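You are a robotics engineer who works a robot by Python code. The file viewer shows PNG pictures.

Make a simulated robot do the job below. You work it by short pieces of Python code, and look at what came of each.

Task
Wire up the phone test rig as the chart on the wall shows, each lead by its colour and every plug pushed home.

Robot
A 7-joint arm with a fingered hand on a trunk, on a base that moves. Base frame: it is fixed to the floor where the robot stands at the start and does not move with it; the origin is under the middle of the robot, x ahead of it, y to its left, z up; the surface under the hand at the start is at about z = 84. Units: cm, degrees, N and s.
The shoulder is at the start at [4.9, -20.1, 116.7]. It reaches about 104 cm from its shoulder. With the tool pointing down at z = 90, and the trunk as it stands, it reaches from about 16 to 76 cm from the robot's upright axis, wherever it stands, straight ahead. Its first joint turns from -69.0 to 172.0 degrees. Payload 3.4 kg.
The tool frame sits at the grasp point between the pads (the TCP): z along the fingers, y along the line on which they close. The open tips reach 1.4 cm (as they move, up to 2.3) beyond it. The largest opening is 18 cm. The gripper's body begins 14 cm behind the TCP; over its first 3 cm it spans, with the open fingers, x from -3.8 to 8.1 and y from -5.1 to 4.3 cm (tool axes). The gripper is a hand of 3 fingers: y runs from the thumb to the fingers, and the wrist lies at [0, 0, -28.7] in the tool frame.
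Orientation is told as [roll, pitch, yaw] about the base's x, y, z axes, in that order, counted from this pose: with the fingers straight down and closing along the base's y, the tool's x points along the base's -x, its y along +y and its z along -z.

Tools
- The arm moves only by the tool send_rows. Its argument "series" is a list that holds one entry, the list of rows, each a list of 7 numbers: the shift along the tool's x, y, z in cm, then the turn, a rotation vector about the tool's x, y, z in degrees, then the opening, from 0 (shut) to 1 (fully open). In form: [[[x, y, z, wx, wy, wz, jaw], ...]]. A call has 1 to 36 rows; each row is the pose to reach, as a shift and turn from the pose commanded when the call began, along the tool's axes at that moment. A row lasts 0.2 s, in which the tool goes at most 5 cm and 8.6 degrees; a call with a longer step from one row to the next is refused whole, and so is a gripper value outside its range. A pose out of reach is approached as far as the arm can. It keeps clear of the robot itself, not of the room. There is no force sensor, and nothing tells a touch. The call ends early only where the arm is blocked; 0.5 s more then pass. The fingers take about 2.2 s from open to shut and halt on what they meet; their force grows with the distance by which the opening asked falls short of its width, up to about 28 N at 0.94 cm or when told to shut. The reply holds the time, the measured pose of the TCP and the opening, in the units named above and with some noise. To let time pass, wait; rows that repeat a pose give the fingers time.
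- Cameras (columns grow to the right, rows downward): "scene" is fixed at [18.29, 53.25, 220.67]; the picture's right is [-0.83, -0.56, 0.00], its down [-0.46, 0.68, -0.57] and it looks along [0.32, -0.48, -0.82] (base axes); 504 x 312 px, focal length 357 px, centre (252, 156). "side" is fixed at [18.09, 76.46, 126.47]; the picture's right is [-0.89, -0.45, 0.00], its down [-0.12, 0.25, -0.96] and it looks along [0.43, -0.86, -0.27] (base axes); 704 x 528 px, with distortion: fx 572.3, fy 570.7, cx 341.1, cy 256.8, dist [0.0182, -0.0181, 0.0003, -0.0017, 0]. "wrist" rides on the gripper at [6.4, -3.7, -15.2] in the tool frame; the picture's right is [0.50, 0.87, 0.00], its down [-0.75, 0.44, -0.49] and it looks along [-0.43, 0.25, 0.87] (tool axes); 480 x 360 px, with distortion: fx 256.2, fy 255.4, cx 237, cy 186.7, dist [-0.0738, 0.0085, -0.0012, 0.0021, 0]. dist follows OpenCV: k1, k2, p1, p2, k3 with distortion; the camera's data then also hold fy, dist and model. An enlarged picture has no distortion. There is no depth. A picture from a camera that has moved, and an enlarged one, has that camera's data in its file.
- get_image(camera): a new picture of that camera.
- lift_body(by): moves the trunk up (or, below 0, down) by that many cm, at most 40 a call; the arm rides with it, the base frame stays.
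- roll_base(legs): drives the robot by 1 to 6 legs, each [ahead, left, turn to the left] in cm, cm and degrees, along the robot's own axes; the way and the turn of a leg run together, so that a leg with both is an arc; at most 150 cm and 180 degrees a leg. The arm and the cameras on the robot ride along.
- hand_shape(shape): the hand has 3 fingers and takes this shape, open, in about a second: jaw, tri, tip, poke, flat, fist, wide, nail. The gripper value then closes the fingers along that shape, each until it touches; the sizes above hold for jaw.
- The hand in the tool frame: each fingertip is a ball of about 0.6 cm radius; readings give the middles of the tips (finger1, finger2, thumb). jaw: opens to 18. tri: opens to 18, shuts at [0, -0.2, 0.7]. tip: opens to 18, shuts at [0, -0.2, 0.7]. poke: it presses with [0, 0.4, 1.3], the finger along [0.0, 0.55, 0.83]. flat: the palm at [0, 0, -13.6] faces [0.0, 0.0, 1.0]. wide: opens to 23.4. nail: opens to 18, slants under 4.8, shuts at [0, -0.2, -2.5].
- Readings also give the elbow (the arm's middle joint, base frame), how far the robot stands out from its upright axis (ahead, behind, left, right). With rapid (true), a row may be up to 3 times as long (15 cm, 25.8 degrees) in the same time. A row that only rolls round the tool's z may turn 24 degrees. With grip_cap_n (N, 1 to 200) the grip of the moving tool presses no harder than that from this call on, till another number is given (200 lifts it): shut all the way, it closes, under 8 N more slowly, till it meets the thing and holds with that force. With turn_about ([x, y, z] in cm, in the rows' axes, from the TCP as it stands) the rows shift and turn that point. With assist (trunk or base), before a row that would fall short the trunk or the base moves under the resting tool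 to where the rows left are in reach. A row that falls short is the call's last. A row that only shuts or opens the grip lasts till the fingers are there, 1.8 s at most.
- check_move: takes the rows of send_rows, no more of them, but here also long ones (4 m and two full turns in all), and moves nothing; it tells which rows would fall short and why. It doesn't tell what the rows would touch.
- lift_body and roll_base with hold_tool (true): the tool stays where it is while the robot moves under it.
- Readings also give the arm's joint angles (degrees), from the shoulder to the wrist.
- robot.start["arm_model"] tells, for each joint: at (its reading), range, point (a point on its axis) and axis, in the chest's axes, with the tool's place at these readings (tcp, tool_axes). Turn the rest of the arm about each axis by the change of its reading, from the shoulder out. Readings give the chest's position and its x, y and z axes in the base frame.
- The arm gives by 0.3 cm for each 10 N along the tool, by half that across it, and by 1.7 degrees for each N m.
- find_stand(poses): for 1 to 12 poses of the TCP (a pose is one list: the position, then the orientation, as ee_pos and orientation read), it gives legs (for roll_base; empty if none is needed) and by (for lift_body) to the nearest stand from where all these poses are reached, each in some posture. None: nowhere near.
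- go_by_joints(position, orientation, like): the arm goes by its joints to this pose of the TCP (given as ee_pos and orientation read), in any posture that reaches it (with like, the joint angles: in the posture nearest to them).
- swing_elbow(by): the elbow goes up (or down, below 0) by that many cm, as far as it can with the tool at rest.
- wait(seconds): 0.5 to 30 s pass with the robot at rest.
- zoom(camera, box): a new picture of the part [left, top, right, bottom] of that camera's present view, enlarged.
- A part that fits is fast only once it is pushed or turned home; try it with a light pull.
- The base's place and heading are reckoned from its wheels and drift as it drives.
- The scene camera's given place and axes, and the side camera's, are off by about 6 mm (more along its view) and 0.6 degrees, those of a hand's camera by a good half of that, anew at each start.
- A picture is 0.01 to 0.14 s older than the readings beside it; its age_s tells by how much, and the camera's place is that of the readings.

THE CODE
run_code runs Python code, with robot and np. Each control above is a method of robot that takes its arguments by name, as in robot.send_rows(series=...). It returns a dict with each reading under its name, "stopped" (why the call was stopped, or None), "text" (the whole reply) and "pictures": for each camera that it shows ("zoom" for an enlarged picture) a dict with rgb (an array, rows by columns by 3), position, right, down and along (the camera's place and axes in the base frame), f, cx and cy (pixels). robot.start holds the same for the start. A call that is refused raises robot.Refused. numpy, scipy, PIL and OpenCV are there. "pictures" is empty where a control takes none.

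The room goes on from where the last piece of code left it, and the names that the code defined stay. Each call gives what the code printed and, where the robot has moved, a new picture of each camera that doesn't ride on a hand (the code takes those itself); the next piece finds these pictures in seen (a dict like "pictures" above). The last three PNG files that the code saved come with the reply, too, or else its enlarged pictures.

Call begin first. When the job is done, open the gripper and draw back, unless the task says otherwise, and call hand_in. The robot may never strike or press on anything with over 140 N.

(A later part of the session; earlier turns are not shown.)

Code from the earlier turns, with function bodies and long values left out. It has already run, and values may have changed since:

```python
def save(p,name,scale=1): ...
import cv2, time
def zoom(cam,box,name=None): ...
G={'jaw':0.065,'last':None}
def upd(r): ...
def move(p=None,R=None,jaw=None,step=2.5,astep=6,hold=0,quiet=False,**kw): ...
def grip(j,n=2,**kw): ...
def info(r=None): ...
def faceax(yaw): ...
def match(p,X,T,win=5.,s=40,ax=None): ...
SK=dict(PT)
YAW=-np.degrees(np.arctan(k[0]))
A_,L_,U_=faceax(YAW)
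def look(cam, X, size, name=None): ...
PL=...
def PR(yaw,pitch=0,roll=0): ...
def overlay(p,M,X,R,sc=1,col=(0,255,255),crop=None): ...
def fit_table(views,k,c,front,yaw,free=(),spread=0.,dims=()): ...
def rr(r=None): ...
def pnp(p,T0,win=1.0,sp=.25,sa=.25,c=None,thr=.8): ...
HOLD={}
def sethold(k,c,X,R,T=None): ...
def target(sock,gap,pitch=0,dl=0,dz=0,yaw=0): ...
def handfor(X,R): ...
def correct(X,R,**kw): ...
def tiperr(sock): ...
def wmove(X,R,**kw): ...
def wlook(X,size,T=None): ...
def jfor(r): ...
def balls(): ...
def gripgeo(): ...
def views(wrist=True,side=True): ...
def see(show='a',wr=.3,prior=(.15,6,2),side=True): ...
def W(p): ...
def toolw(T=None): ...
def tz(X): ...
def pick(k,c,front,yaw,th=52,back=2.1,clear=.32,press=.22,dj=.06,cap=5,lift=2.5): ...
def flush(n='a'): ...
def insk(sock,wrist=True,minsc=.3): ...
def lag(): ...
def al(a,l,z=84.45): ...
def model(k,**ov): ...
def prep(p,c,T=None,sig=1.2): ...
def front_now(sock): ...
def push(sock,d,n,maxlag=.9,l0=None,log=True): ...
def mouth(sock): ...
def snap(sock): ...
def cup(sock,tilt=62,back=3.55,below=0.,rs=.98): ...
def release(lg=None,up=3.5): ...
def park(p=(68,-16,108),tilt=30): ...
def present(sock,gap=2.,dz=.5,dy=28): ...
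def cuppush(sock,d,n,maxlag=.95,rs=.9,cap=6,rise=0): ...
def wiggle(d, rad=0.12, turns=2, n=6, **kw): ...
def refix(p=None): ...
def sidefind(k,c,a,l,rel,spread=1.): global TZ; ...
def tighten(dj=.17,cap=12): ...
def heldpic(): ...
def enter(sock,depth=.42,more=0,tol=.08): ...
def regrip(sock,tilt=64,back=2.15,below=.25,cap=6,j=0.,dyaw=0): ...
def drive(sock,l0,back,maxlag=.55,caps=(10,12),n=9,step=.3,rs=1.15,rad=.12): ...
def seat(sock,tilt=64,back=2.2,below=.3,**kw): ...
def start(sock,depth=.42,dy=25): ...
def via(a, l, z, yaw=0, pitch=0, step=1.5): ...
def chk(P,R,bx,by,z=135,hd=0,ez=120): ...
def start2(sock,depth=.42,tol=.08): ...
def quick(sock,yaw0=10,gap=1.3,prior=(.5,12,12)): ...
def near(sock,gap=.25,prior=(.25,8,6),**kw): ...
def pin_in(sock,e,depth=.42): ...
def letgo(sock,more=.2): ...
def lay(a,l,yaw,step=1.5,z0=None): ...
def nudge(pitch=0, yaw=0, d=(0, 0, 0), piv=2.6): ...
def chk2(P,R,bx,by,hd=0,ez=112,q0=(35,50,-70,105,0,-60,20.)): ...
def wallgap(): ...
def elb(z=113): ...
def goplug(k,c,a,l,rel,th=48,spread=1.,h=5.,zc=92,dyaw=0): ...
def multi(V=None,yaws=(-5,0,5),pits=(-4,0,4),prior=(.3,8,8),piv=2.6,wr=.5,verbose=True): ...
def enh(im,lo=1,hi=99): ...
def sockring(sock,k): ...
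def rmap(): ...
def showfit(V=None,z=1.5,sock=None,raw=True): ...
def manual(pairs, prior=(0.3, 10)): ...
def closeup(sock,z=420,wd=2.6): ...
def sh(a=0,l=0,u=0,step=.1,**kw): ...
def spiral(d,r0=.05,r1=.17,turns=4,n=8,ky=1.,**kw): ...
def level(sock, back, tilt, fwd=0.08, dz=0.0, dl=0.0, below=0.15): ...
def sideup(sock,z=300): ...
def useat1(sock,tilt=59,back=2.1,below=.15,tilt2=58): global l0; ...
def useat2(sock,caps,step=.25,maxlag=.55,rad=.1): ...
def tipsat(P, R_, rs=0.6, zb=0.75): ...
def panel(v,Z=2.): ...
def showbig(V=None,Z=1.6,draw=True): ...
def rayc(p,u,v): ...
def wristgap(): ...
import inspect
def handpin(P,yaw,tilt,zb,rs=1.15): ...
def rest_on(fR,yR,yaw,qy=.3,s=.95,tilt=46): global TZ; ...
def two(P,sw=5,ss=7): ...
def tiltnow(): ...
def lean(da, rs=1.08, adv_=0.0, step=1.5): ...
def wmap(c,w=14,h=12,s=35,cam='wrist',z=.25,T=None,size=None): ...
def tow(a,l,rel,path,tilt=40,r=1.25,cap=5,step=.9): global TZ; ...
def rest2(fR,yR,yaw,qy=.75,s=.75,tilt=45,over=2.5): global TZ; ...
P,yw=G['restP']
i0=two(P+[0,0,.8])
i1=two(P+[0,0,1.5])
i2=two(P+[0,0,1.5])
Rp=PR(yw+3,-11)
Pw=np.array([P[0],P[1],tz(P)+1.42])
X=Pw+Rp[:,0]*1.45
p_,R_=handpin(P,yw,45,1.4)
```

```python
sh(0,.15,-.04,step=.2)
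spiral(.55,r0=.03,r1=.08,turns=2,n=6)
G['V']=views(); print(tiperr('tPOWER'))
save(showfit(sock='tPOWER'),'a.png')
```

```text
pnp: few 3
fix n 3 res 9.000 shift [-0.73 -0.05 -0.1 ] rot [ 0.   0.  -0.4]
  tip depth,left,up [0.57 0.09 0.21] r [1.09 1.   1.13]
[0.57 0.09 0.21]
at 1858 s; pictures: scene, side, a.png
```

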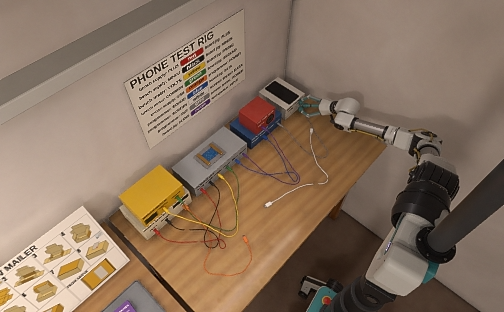

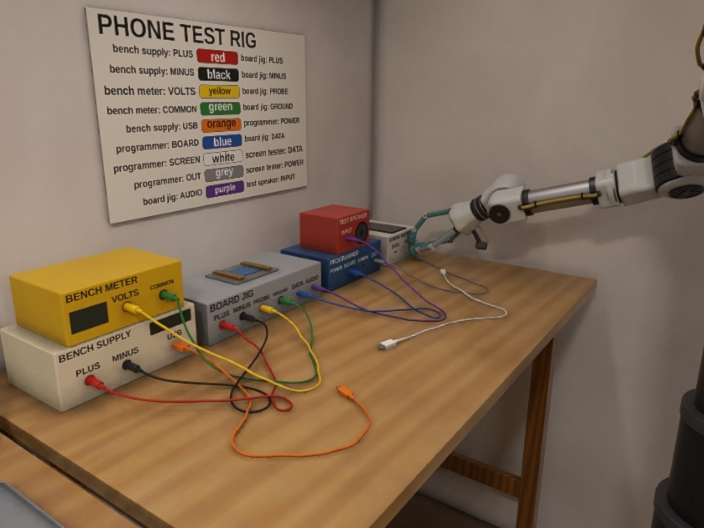

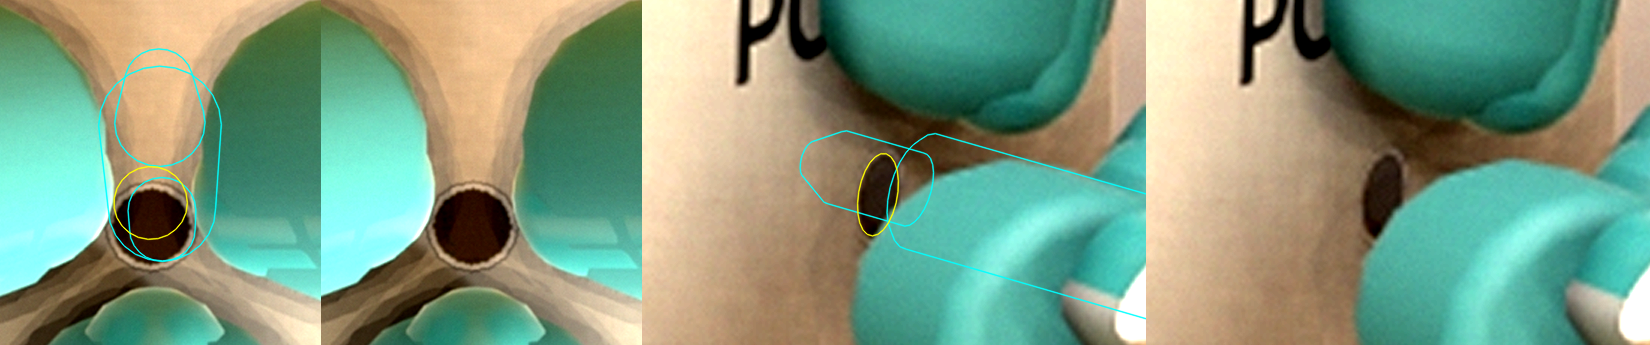

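```python
G['holeP']=dict(p=G['p'].copy(),R=G['R'].copy(),ee=np.array(G['last']['ee_pos']),V=G['V'],Tn=G['Tn'])
sh(-3,0,2,step=1.2); grip(jfor(1.56),grip_cap_n=200)
wmove(*handpin(al(69,-50.5),YAW-25,46,7),quiet=True); info(); print(wristgap())
save(np.hstack([wmap((69,-49),w=22,h=20,s=28),wmap((60,-42),w=40,h=40,s=14,cam='side',size=46)[:561]]),'b.png')
```

```text
[-2.8, 47.7, 0.0, 99.3, 14.5, -59.5, -11.0] el [7.7, -45.14, 108.57] out [59.8, 28.6, 27.1, 66.4] base [2.94, 3.28, 0.6] ch [3.44, 2.66, 134.64]
wrist l -41.9, most right y -63.1 (wall at wrist -70.6), elbow gap 11.0
at 1862 s; pictures: scene, side, b.png
```

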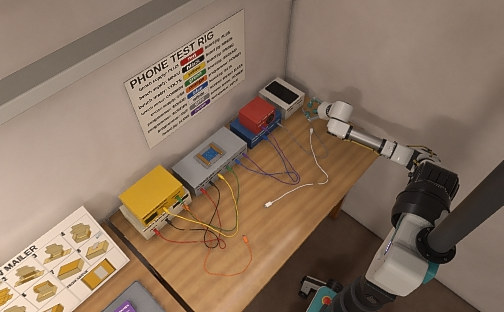

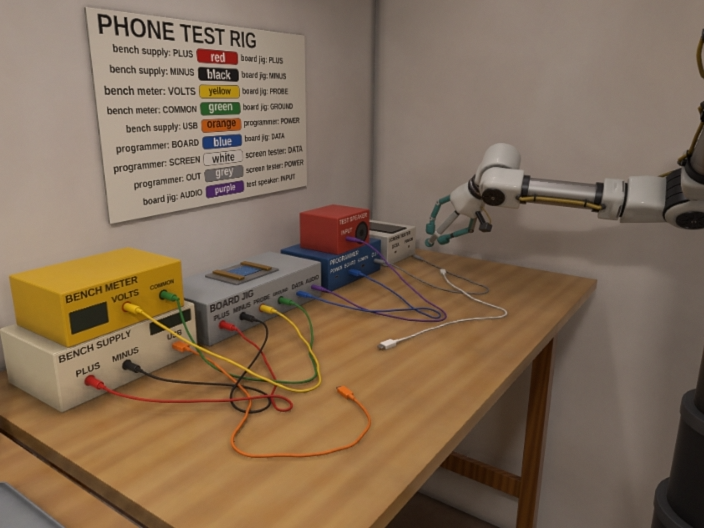

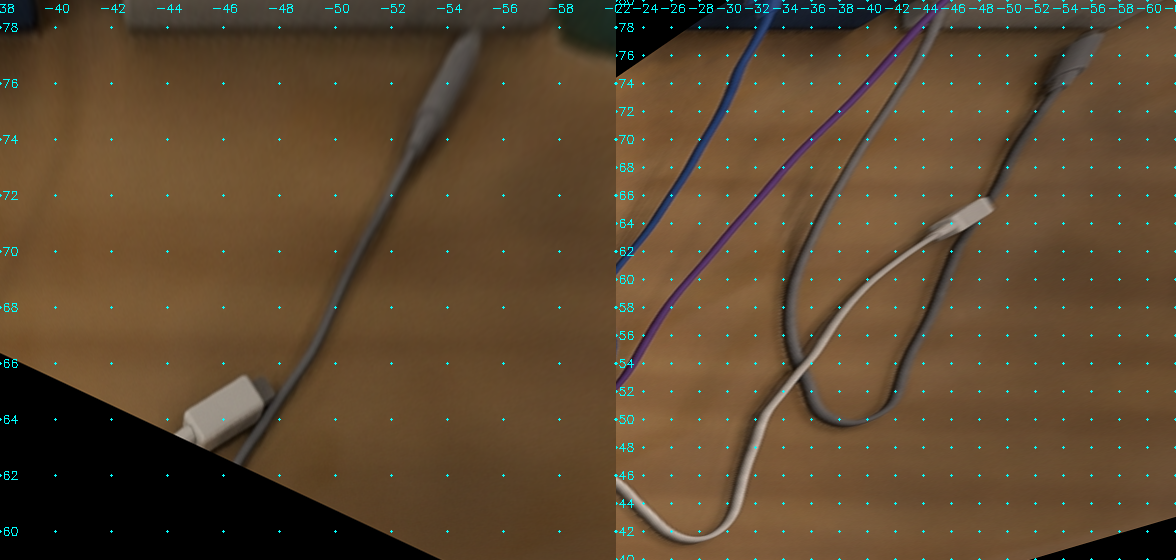

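```python
fW=al(64.8,-47.0); fW[2]=tz(fW)+.375; yW=YAW-60; ywr=YAW-48; TZ=tz(fW)
P=fW+faceax(yW)[0]*.7
wmove(*handpin(P,ywr,45,4),quiet=True); r=wmove(*handpin(P,ywr,45,2.2),step=.6,quiet=True)
E=np.array(r['ee_pos'])-G['p']; print('lag',E)
T=G['T']; V=[wlook(fW-faceax(yW)[0]*1.2,7,T)]
X,yw_,R,sc,ex,M=fit_table(V,'C','white',fW,yW,spread=.5); print(X@A_,X@L_,yw_-YAW,sc)
i1=overlay(V[0],M,X,R,1,crop=(400,340))
V2=[look('side',fW-faceax(yW)[0]*1.2,9)]
X2,yw2,R2,sc2,ex,M=fit_table(V2,'C','white',fW,yW,spread=.5); print(X2@A_,X2@L_,yw2-YAW,sc2)
save(np.hstack([i1,overlay(V2[0],M,X2,R2,1,crop=(400,340))]),'a.png'); print(balls())
```

```text
lag [-0.05 -0.04 -0.21]
64.73553627677147 -46.97665197304794 -57.91382656224761 1.0620816712008017
64.75580680390914 -47.27469150959833 -58.24925830171783 0.9169734203983181
[1.82 3.51 1.84]
at 1865 s; pictures: scene, side, a.png
```

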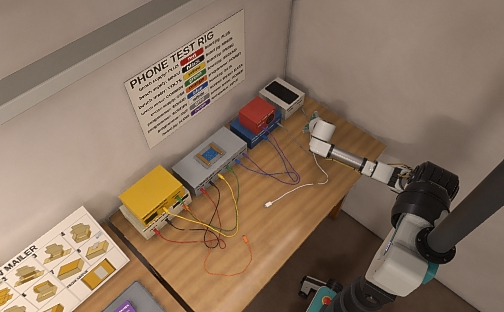

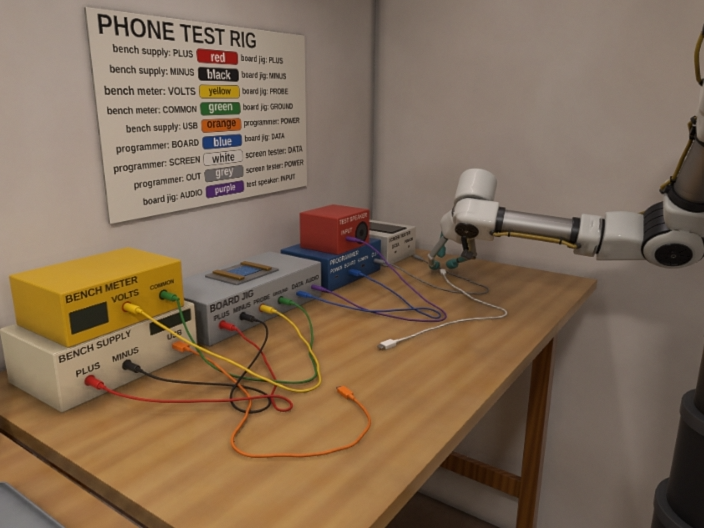

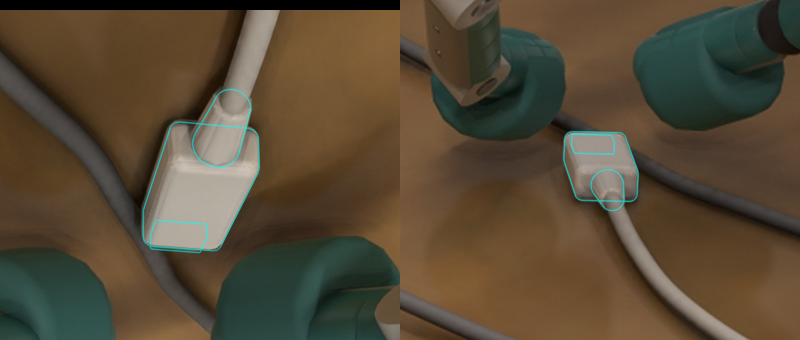

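```python
fW=al(64.75,-47.05); fW[2]=tz(fW)+.375; yW=YAW-58
move(G['p']+[0,0,3],quiet=True)
f,y=goplug('bar','grey',77,-54.5,-25,th=52,spread=.6,h=4.5,zc=91)
print(f@A_,f@L_,y-YAW, wristgap())
```

```text
side: a,l 76.5 -54.7 rel yaw -28.1 score 1.05
[7.5, 44.0, -6.0, 83.6, 5.5, -49.8, -8.0] el [12.74, -43.01, 107.04] out [64.8, 28.6, 27.1, 70.6] base [2.94, 3.29, 0.6] ch [3.56, 2.64, 134.63]
wall gap 13.9
plug [ 67.39 -65.08  84.39] (a,l 76.3 -54.3) yaw -37.8 score 0.97 {}
76.33848880647125 -54.30270979884447 -29.217825833758003 wrist l -43.0, most right y -67.3 (wall at wrist -71.3), elbow gap 13.9
at 1868 s; pictures: scene, side, a.png
```

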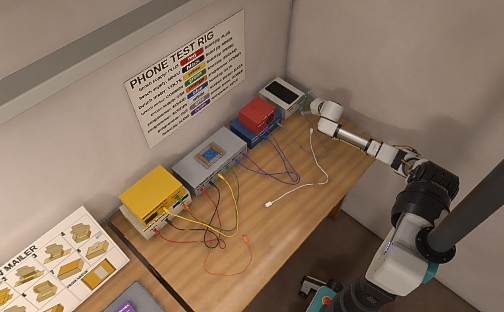

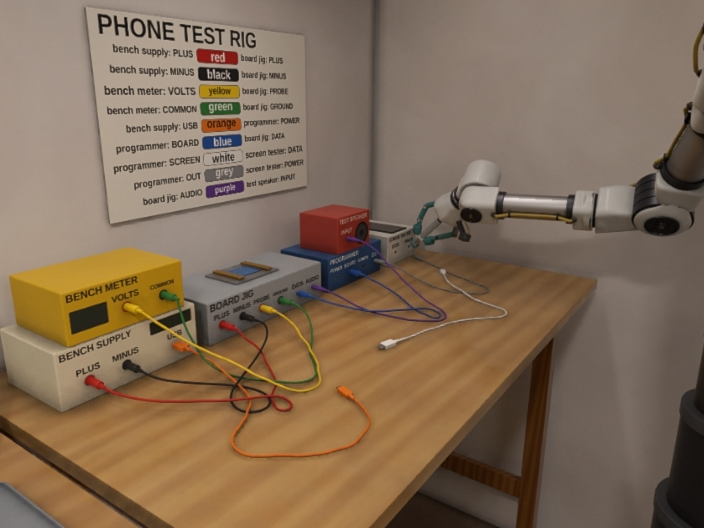

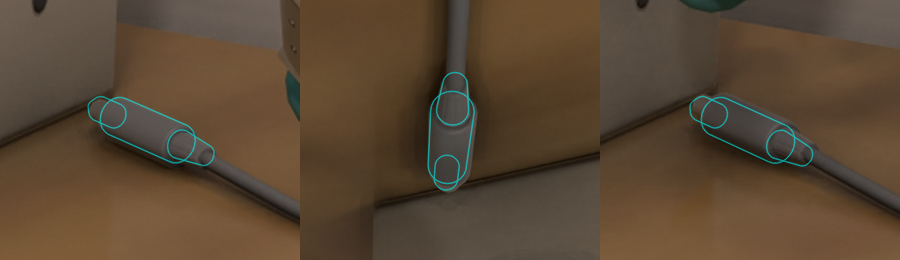

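```python
G['pics']=[]
pick('bar','grey',f,y,th=52,back=1.8,press=.3,dj=.07,cap=2.5,lift=1.2)
TZ=tz(fW); P=fW+faceax(yW)[0]*.7; ywr=YAW-50; G['restP']=(P,ywr); a=faceax(ywr)[0]
wmove(*handpin(P-a*1.5,ywr,49,2.6),step=3,astep=7,quiet=True)
wmove(*handpin(P,ywr,46,2.1),step=1.,quiet=True); print('over',rr()); G['Tn']=G['T']; i0=two(P+[0,0,.9])
wmove(*handpin(P,ywr,45,1.25),step=.35,quiet=True); print('down',rr(),balls()); i1=two(P+[0,0,.6])
save(np.vstack([i0,i1]),'b.png')
```

```text
centre 0.25 axial 0.05 yaw -0.4 sc 0.99; ez 0.00 down [-0.02 -0.25  0.46] [0.72 2.61 0.75] [1.73 1.57 1.54]
closed [1.09 0.66 0.95] lifted [1.08 0.66 0.95]
over [1.22 0.66 0.95]
down [1.02 0.66 0.95] [1.25 2.14 1.27]
at 1881 s; pictures: scene, side, a.png, b.png
```

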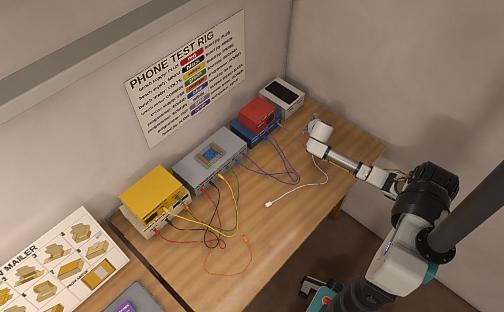

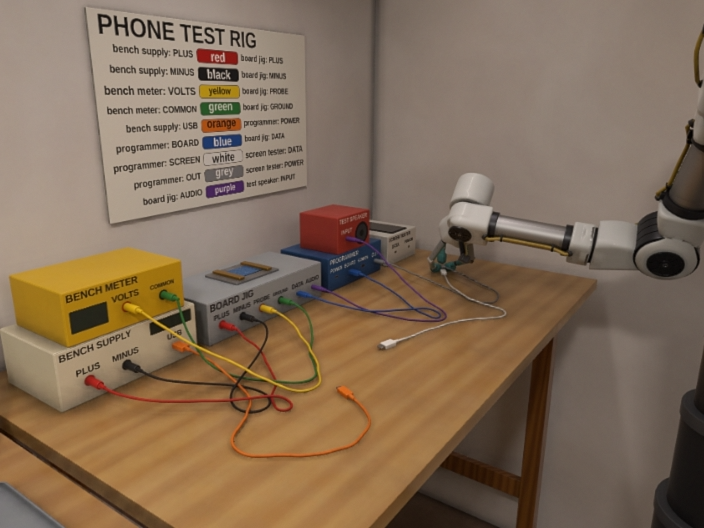

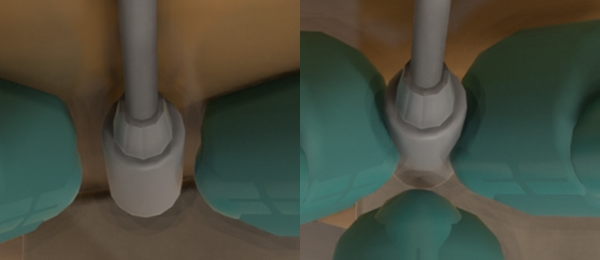

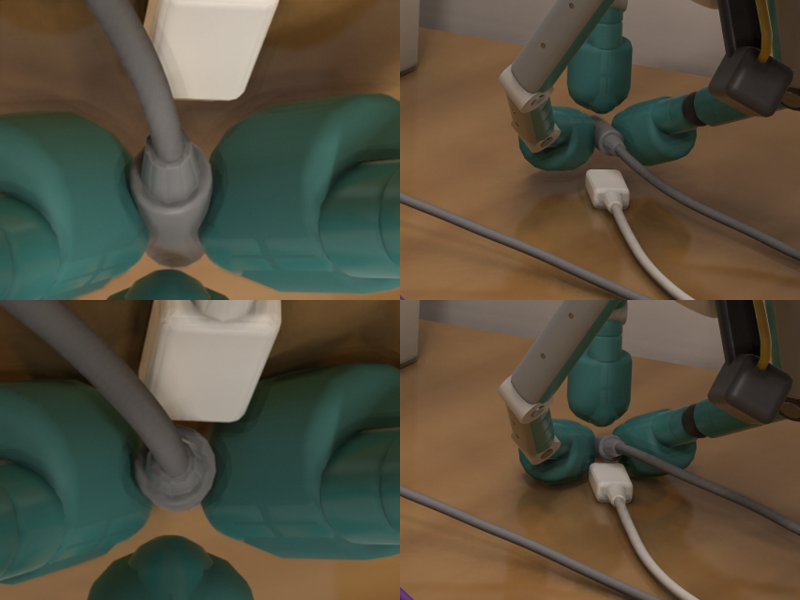

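```python
n_=faceax(ywr)[1]; P=P+n_*.25; G['restP']=(P,ywr)
wmove(*handpin(P,ywr,45,1.25),step=.15,quiet=True)
grip(jfor(1.21),grip_cap_n=3); print(rr()); i0=two(P+[0,0,.6])
wmove(*handpin(P,ywr,45,.5),step=.2,quiet=True); print('down',rr(),balls(),np.array(G['last']['ee_pos'])-G['p']); i1=two(P+[0,0,.6])
save(np.vstack([i0,i1]),'b.png')
```

```text
[1.32 0.82 1.06]
down [1.28 0.82 1.06] [0.73 1.82 0.75] [-0.04 -0.17  0.23]
at 1884 s; pictures: scene, side, b.png
```

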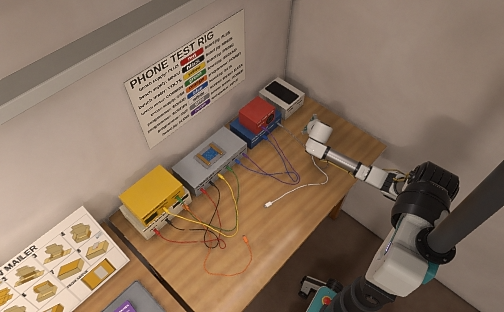

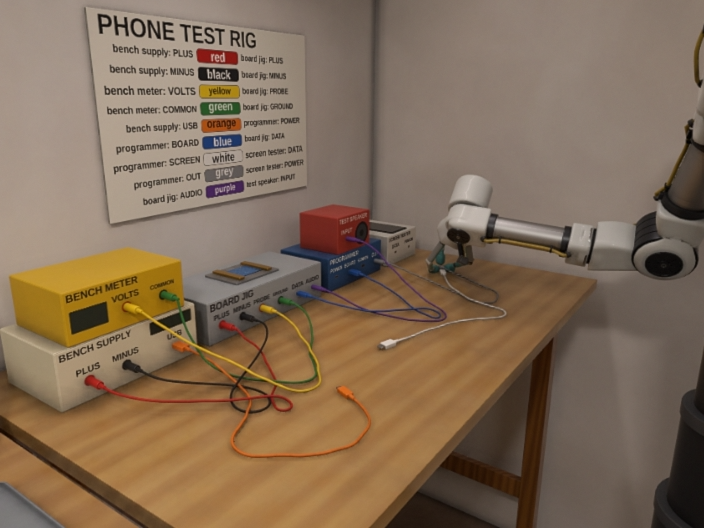

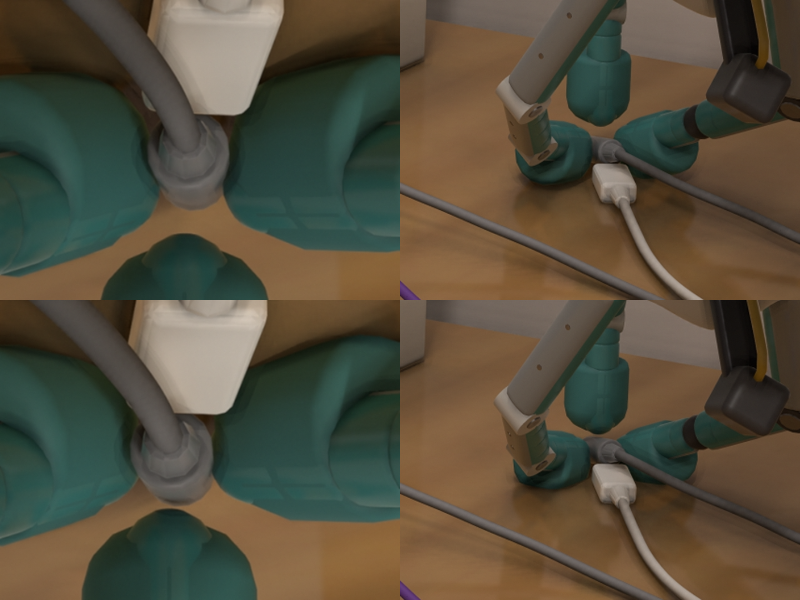

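```python
P=P-faceax(ywr)[0]*.2; G['restP']=(P,ywr)
wmove(*handpin(P,ywr,45,.38),step=.1,quiet=True); print('down',rr(),balls(),np.array(G['last']['ee_pos'])-G['p']); i0=two(P+[0,0,.6])
grip(jfor(1.01),3,grip_cap_n=3); print(rr()); i1=two(P+[0,0,.6])
wmove(*handpin(P,ywr,45,1.5),step=.25,quiet=True); print(rr()); i2=two(P+[0,0,1.4])
upd(robot.wait(seconds=2)); print(rr()); i3=two(P+[0,0,1.4])
save(np.vstack([np.hstack([i0,i1]),np.hstack([i2,i3])]),'b.png')
```

```text
down [1.28 0.82 1.03] [0.7  1.79 0.69] [-0.   -0.25  0.32]
[1.17 0.82 0.94]
[1.09 0.65 1.03]
[1.09 0.68 0.95]
at 1889 s; pictures: scene, side, b.png
```

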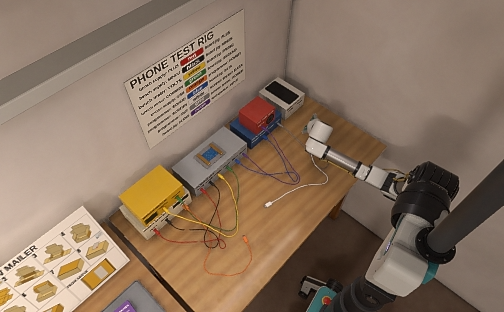

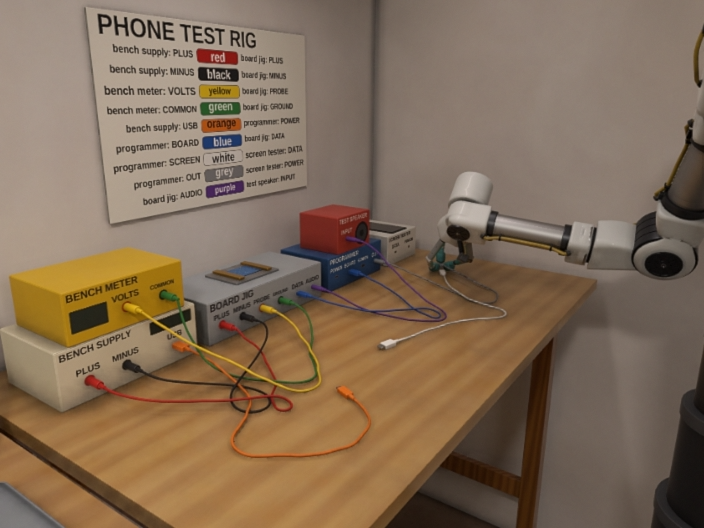

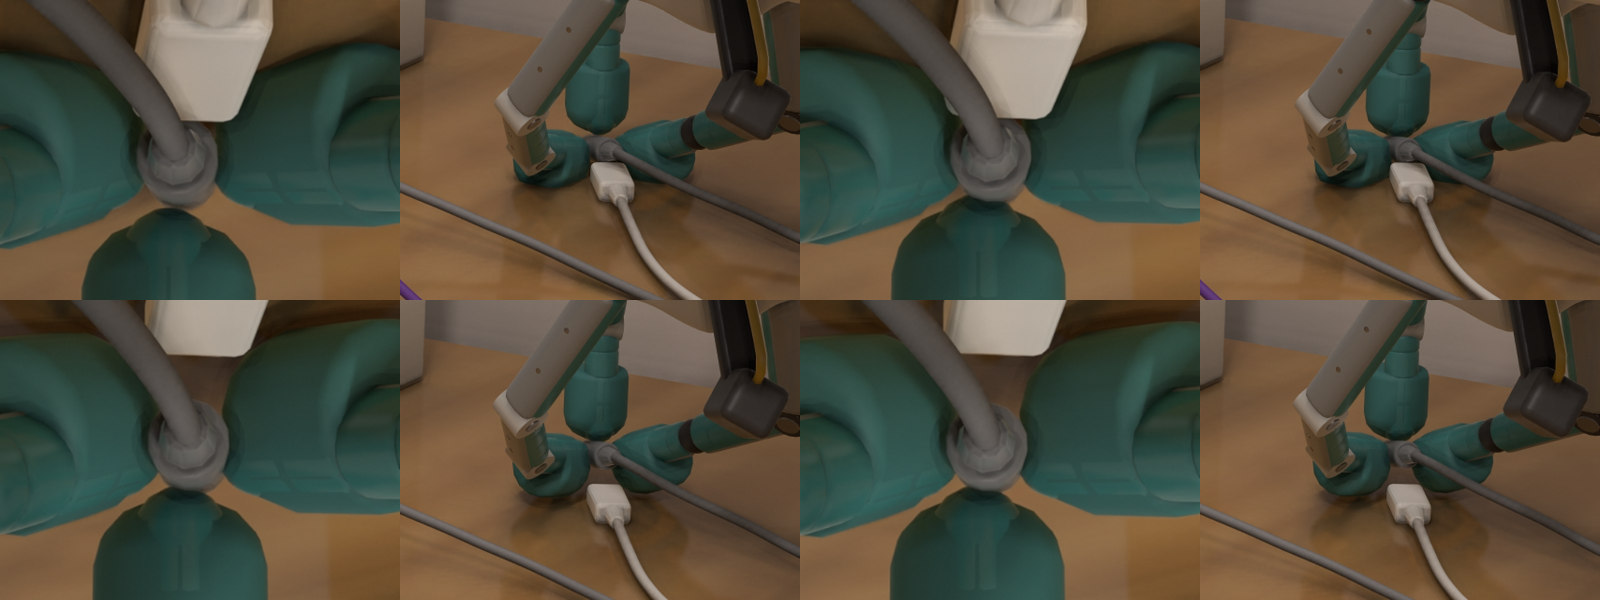

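```python
Rp=PR(ywr,-15); Pw=np.array([P[0],P[1],tz(P)+1.6]); X=Pw+Rp[:,0]*1.65
p_,R_=handpin(P,ywr,45,1.5); HOLD.update(k='bar',c='grey',X=R_.T@(X-p_),R=R_.T@Rp)
move(G['p']+[0,0,1.0],step=.6,quiet=True)
via(72,-51.5,87.2,yaw=-20,pitch=-6,step=2)
G['wide']=True
move(*handfor(*target('tPOWER',1.2,dz=.1,yaw=-1)),step=1.5,astep=5,quiet=True); G['V']=views()
print(rr(),tiperr('tPOWER'),wristgap(),G['nfix'])
save(showfit(sock='tPOWER'),'a.png')
```

```text
via 72 -51.5 87.2 [1.09 0.68 0.95]
fix n 4 res 0.001 shift [-0.71 -0.05  0.  ] rot [ 0.  -0.  -0.4]
  tip depth,left,up [-1.17 -0.3   0.1 ] r [1.15 0.68 0.95]
[1.15 0.68 0.95] [-1.17 -0.3   0.1 ] wrist l -53.3, most right y -69.8 (wall at wrist -70.2), elbow gap 6.9 4
at 1894 s; pictures: scene, side, a.png
```

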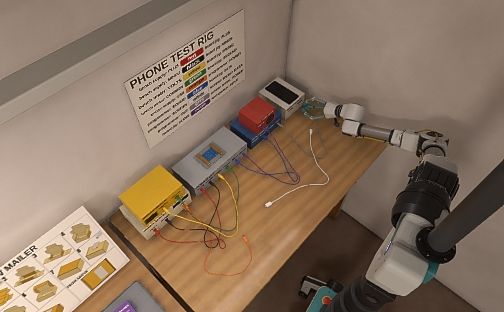

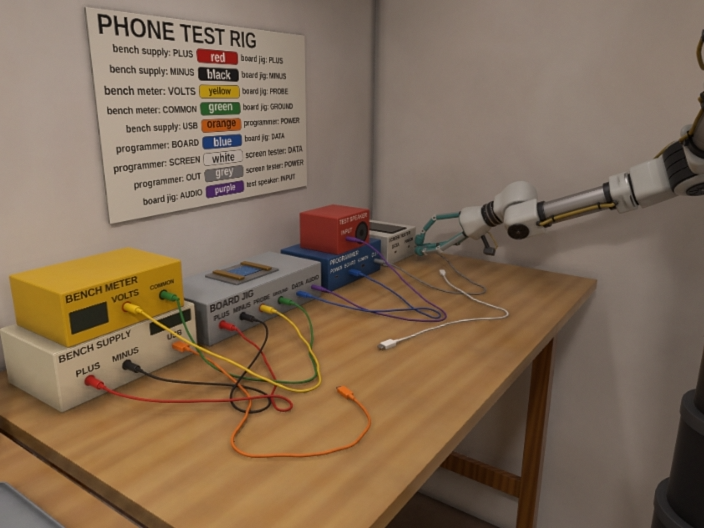

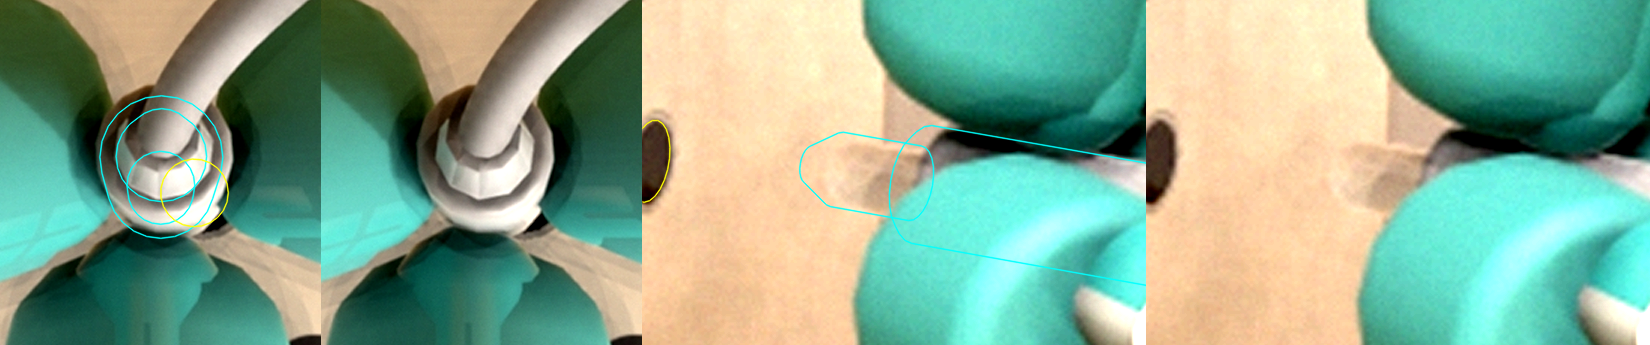

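```python
nudge(d=(-.2,.02,-.02))
correct(*target('tPOWER',.25,dl=.03,dz=.04,yaw=-1),astep=5)
G['V']=views(); print(tiperr('tPOWER'),G['nfix'])
save(showfit(sock='tPOWER'),'a.png')
```

```text
pnp: few 3
fix n 3 res 9.000 shift [-0.73 -0.05 -0.1 ] rot [ 0.   0.  -0.4]
  tip depth,left,up [-0.3   0.09  0.04] r [1.03 0.68 1.03]
[-0.3   0.09  0.04] 3
at 1895 s; pictures: scene, side, a.png
```

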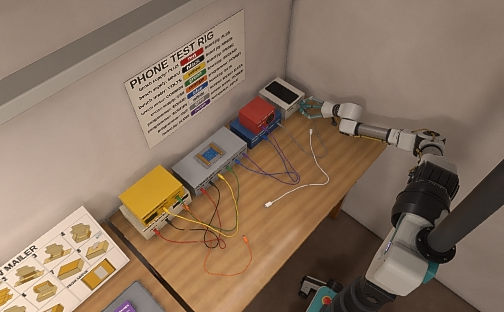

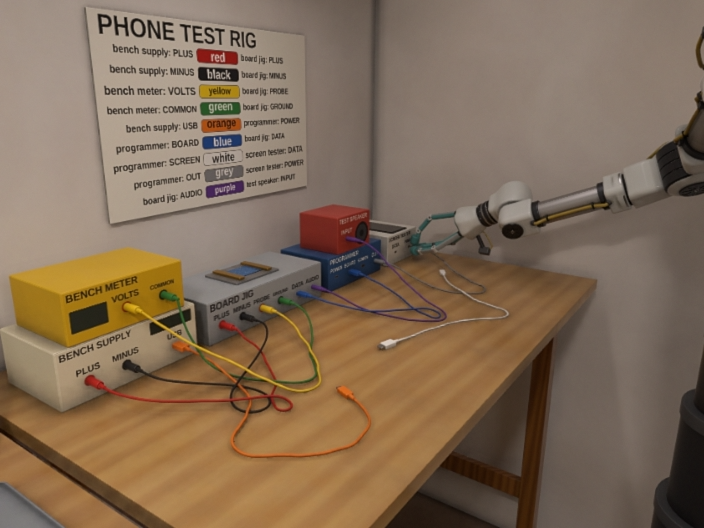

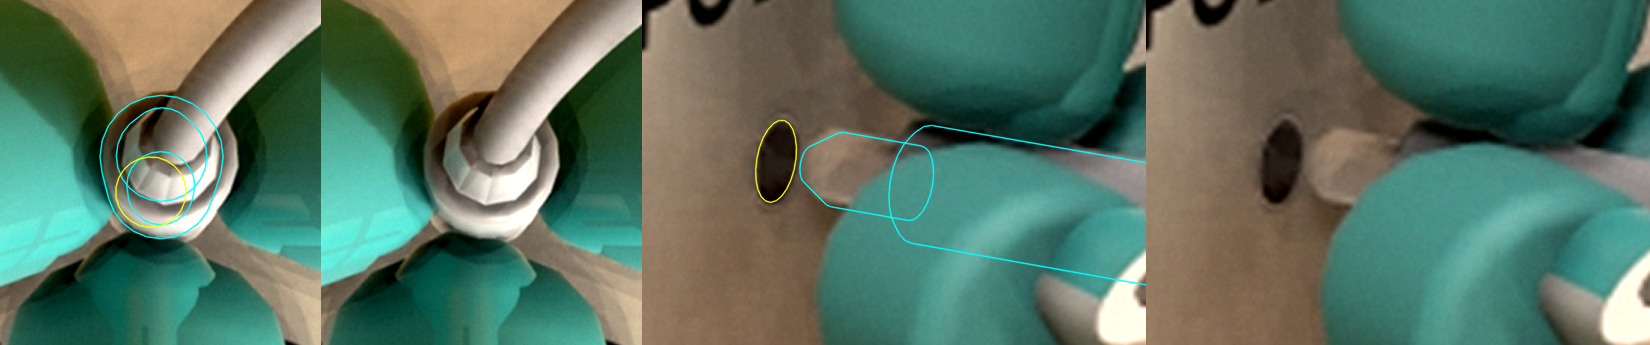

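```python
sh(.15,0,-.01)
spiral(.6,r0=.03,r1=.09,turns=3)
G['V']=views(); print(tiperr('tPOWER'),lag())
save(showfit(sock='tPOWER'),'a.png')
```

```text
pnp: few 3
fix n 3 res 9.000 shift [-0.73 -0.05 -0.1 ] rot [ 0.   0.  -0.4]
  tip depth,left,up [0.3  0.23 0.  ] r [1.17 0.6  1.01]
[0.3  0.23 0.  ] [-0.17 -0.11 -0.04]
at 1901 s; pictures: scene, side, a.png
```

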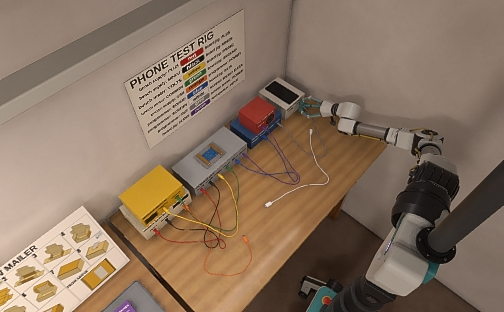

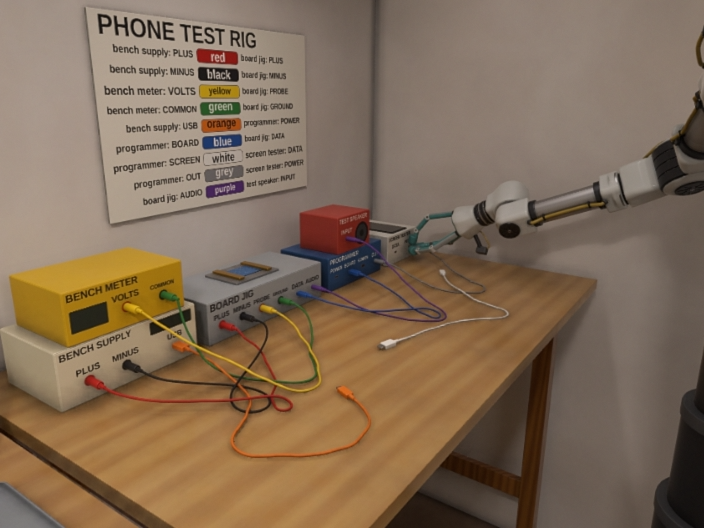

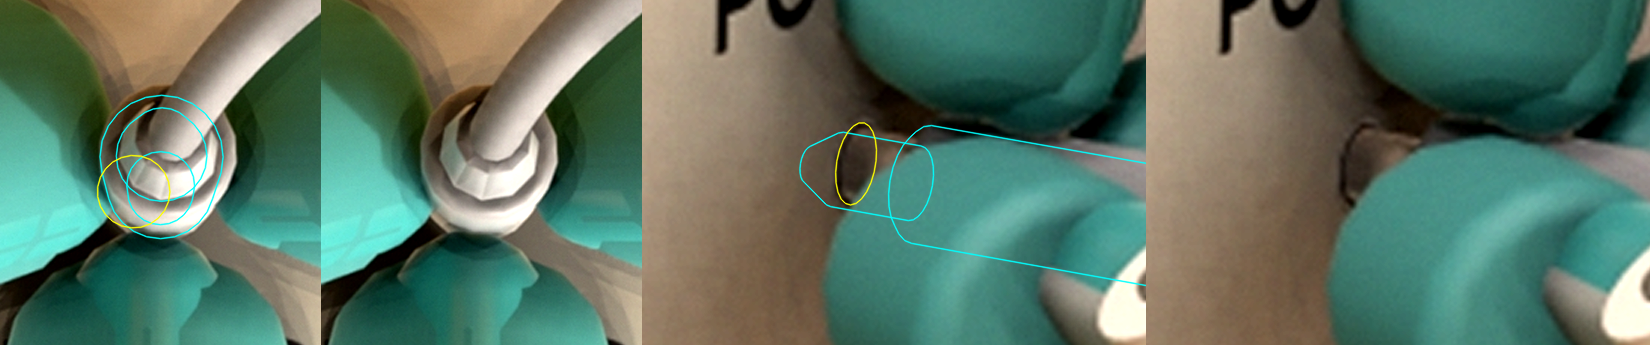

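```python
print(tiltnow()); lean(63.5-tiltnow()); print(tiltnow(),rr())
spiral(.22,r0=.04,r1=.07,turns=2)
G['V']=views(); print(tiperr('tPOWER'),lag(),wristgap())
save(showfit(sock='tPOWER'),'a.png')
```

```text
59.92065277615493
63.49935885431607 [1.1  0.6  1.01]
pnp: few 3
fix n 3 res 9.000 shift [-0.73 -0.05 -0.1 ] rot [ 0.   0.  -0.4]
  tip depth,left,up [ 0.51  0.14 -0.04] r [1.18 0.6  1.01]
[ 0.51  0.14 -0.04] [-0.18 -0.18 -0.06] wrist l -52.7, most right y -69.7 (wall at wrist -70.4), elbow gap 8.5
at 1906 s; pictures: scene, side, a.png
```

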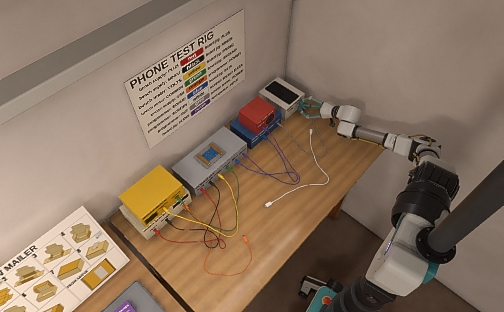

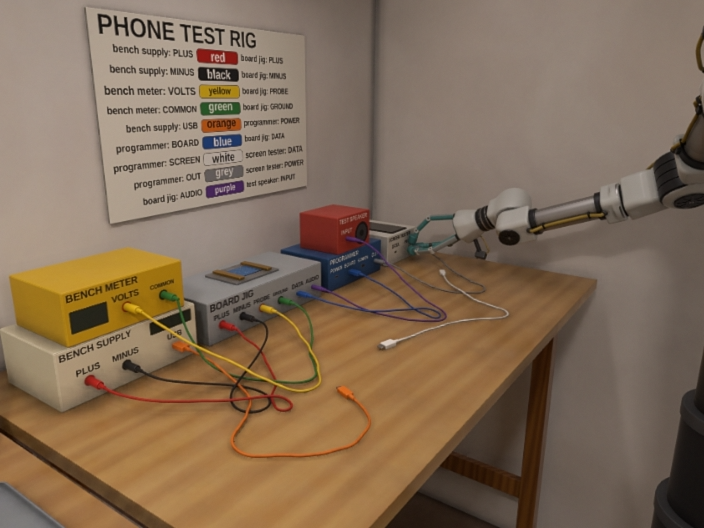

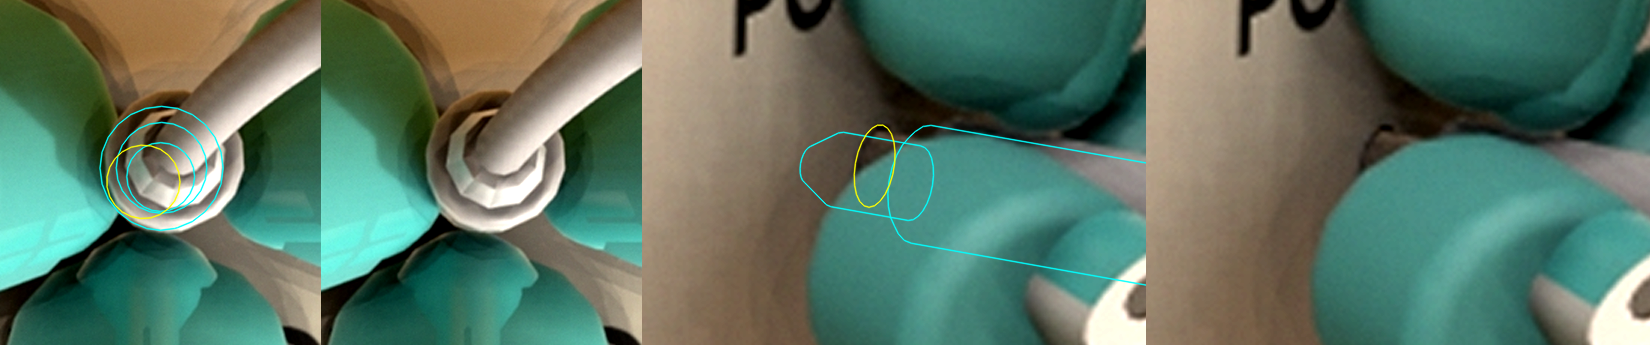

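```python
G['log']=[]
grip(jfor(1.55),grip_cap_n=200); g=insk('tPOWER')
G['log'].append(cv2.resize(look('side',SK['tPOWER']-A_*1.5,7)['rgb'],(307,230)))
flush(); print(G['nfix'])
```

```text
pnp: few 3
fix n 3 res 9.000 shift [-0.73 -0.05 -0.1 ] rot [ 0.   0.  -0.4]
tPOWER gap 0.40 (depth 0.54) yaw -5.7 pitch 3.1 roll 0.0 off [0.   0.01] [0.52, -0.01] [0.0, 0.0]
3
at 1907 s; pictures: scene, side, a.png
```

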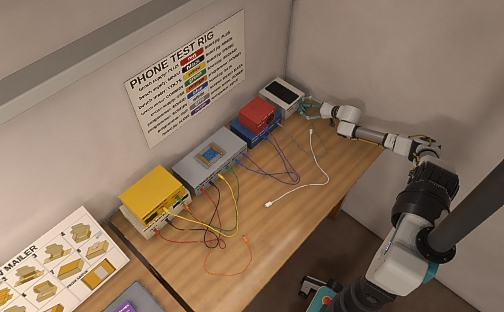

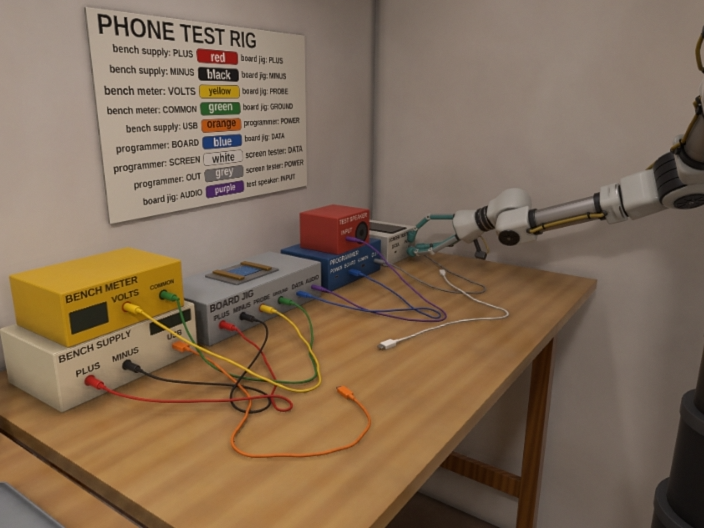

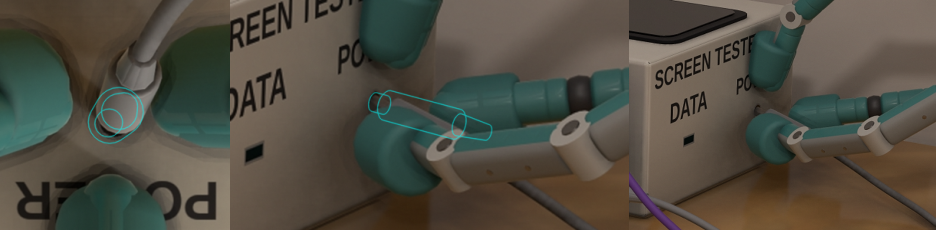

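```python
def sethang(sock,depth,yaw,pitch,off=(0,0)):
    k=HOLD['k']; R=PR(YAW+yaw,pitch); X=SK[sock]+R[:,0]*(depth-PL[k]['pin'])+L_*off[0]+U_*off[1]; sethold(k,HOLD['c'],X,R,G['Tn']); G['plug']=(X,R)
sethang('tPOWER',.33,-8,11)
G['V']=views(); sethang('tPOWER',.33,-8,11); print(G['nfix'])
save(showfit(sock='tPOWER'),'a.png')
```

```text
pnp: few 3
fix n 3 res 9.000 shift [-0.73 -0.05 -0.1 ] rot [ 0.   0.  -0.4]
3
at 1907 s; pictures: a.png
```

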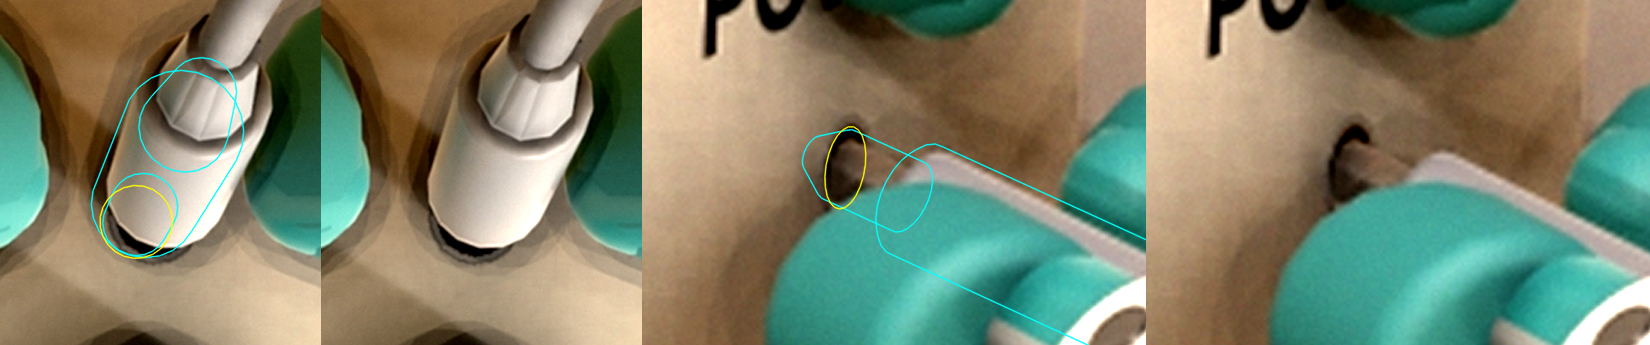

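```python
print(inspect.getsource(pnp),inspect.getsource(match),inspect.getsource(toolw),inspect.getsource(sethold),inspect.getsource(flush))
p=W(zoom('wrist',(60,90,420,360))); save(cv2.resize(p['rgb'],None,fx=1.6,fy=1.6),'a.png')
```

```text
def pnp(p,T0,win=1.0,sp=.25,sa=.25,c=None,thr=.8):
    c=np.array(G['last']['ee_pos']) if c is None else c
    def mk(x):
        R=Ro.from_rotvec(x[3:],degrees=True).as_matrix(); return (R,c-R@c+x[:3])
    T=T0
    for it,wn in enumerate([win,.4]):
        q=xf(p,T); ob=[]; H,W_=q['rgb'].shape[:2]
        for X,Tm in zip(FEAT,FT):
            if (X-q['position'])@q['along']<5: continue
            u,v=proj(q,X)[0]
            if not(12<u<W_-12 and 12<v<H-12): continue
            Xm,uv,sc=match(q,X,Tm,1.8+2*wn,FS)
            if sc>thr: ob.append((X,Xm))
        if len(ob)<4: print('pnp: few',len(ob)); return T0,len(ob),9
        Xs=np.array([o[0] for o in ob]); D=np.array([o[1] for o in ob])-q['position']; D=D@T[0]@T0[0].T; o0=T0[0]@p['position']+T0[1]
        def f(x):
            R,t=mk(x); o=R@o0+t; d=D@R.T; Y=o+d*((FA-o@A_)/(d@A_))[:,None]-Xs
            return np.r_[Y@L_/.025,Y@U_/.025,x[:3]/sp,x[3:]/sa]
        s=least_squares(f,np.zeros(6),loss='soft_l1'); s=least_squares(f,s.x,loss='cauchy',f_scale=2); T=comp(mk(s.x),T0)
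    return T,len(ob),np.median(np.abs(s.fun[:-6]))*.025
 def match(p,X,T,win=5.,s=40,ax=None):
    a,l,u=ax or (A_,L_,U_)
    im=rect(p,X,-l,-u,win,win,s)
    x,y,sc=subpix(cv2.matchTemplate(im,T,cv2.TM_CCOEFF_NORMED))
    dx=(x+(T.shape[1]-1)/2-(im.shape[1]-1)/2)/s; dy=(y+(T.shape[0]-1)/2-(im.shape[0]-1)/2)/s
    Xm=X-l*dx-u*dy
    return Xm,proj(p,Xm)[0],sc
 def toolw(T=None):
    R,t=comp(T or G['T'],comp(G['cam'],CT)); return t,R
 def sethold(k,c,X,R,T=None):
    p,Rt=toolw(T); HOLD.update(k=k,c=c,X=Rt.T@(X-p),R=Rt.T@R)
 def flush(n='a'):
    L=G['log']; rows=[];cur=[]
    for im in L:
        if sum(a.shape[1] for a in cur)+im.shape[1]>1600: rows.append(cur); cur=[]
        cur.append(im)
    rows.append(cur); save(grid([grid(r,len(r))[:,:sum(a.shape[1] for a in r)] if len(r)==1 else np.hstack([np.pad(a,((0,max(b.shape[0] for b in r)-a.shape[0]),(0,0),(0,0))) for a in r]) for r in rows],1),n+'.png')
at 1907 s; pictures: a.png
```

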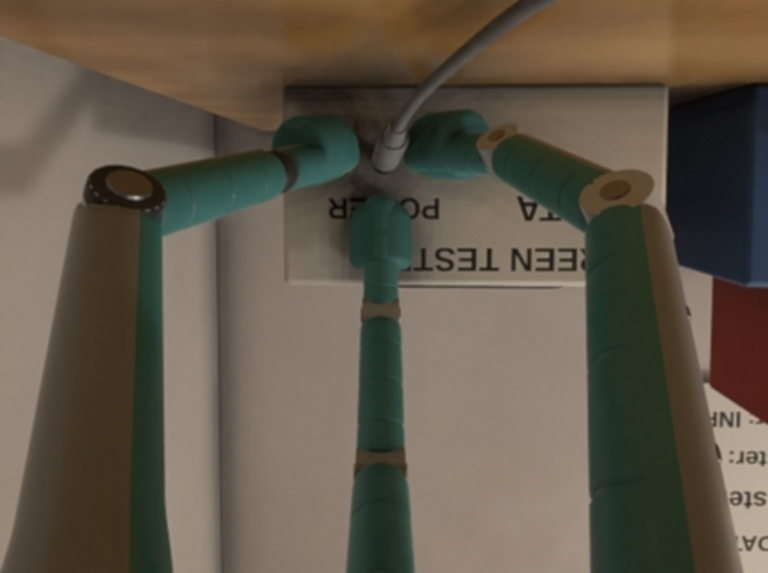

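```python
_src=inspect.getsource(pnp).replace("if sc>thr: ob.append((X,Xm))","if sc>.68: ob.append((X,Xm,sc))").replace("        if len(ob)<4:","        if sum(o[2]>thr for o in ob)>=5: ob=[o for o in ob if o[2]>thr]\n        if len(ob)<2:")
exec(_src)
G['V']=views(); print(G['nfix'],lag()); sethang('tPOWER',.26,-8.7,14.7,off=(.02,-.05))
G['V']=views(); print(G['nfix'],lag()); sethang('tPOWER',.26,-8.7,14.7,off=(.02,-.05))
save(showfit(sock='tPOWER'),'a.png')
```

```text
fix n 3 res 0.003 shift [-0.69 -0.13 -0.02] rot [ 0.03 -0.   -0.4 ]
3 [-0.09 -0.25 -0.03]
fix n 3 res 0.003 shift [-0.69 -0.13 -0.02] rot [ 0.03 -0.   -0.4 ]
3 [-0.09 -0.25 -0.03]
at 1907 s; pictures: a.png
```

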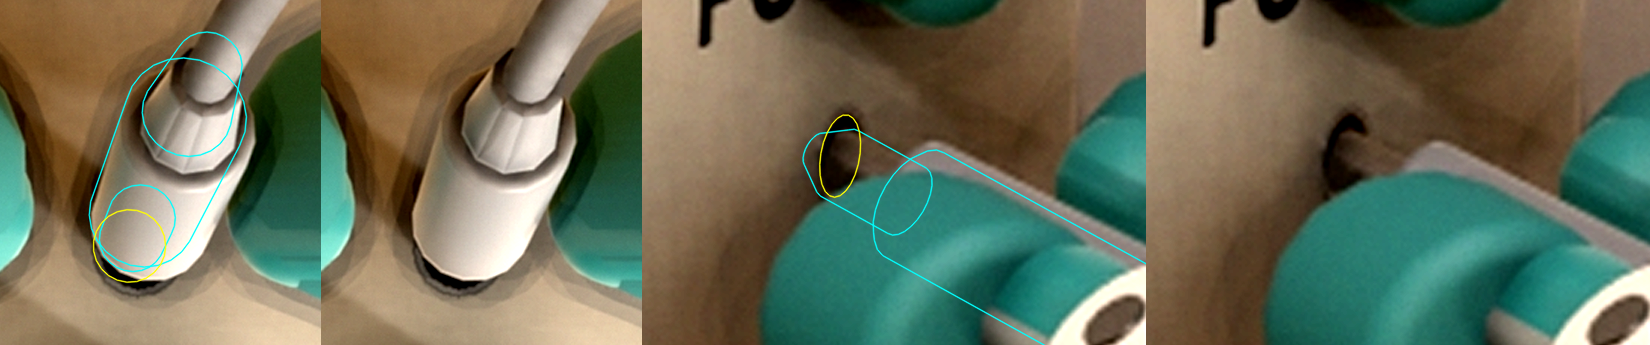

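```python
print(G.get('bl'),G.get('bu'))
sethang('tPOWER',.26,-8.7,14.7,off=(.07,.06))
G['log']=[]
regrip('tPOWER',tilt=62,back=2.2,below=.3,cap=7,dyaw=-4); print(wristgap())
G['log'].append(closeup('tPOWER',300,wd=4.5))
G['bl'],G['bu']=.06,.05
level('tPOWER',2.2,62,below=.3); G['log'].append(closeup('tPOWER',300,wd=4.5)); print(rr(),wristgap()); l0=lag(); print(l0)
flush()
```

```text
0.07 0.04
regrip (array([ 0.  , -0.06, -0.07]), 1) [1.04 0.96 0.87]
wrist l -51.2, most right y -68.8 (wall at wrist -70.4), elbow gap 10.0
fix n 4 res 0.003 shift [-0.68 -0.01 -0.09] rot [-0.03  0.01 -0.41]
[1.1  0.72 1.07] wrist l -53.5, most right y -69.8 (wall at wrist -70.3), elbow gap 7.5
[-0.04 -0.26 -0.11]
at 1911 s; pictures: scene, side, a.png
```

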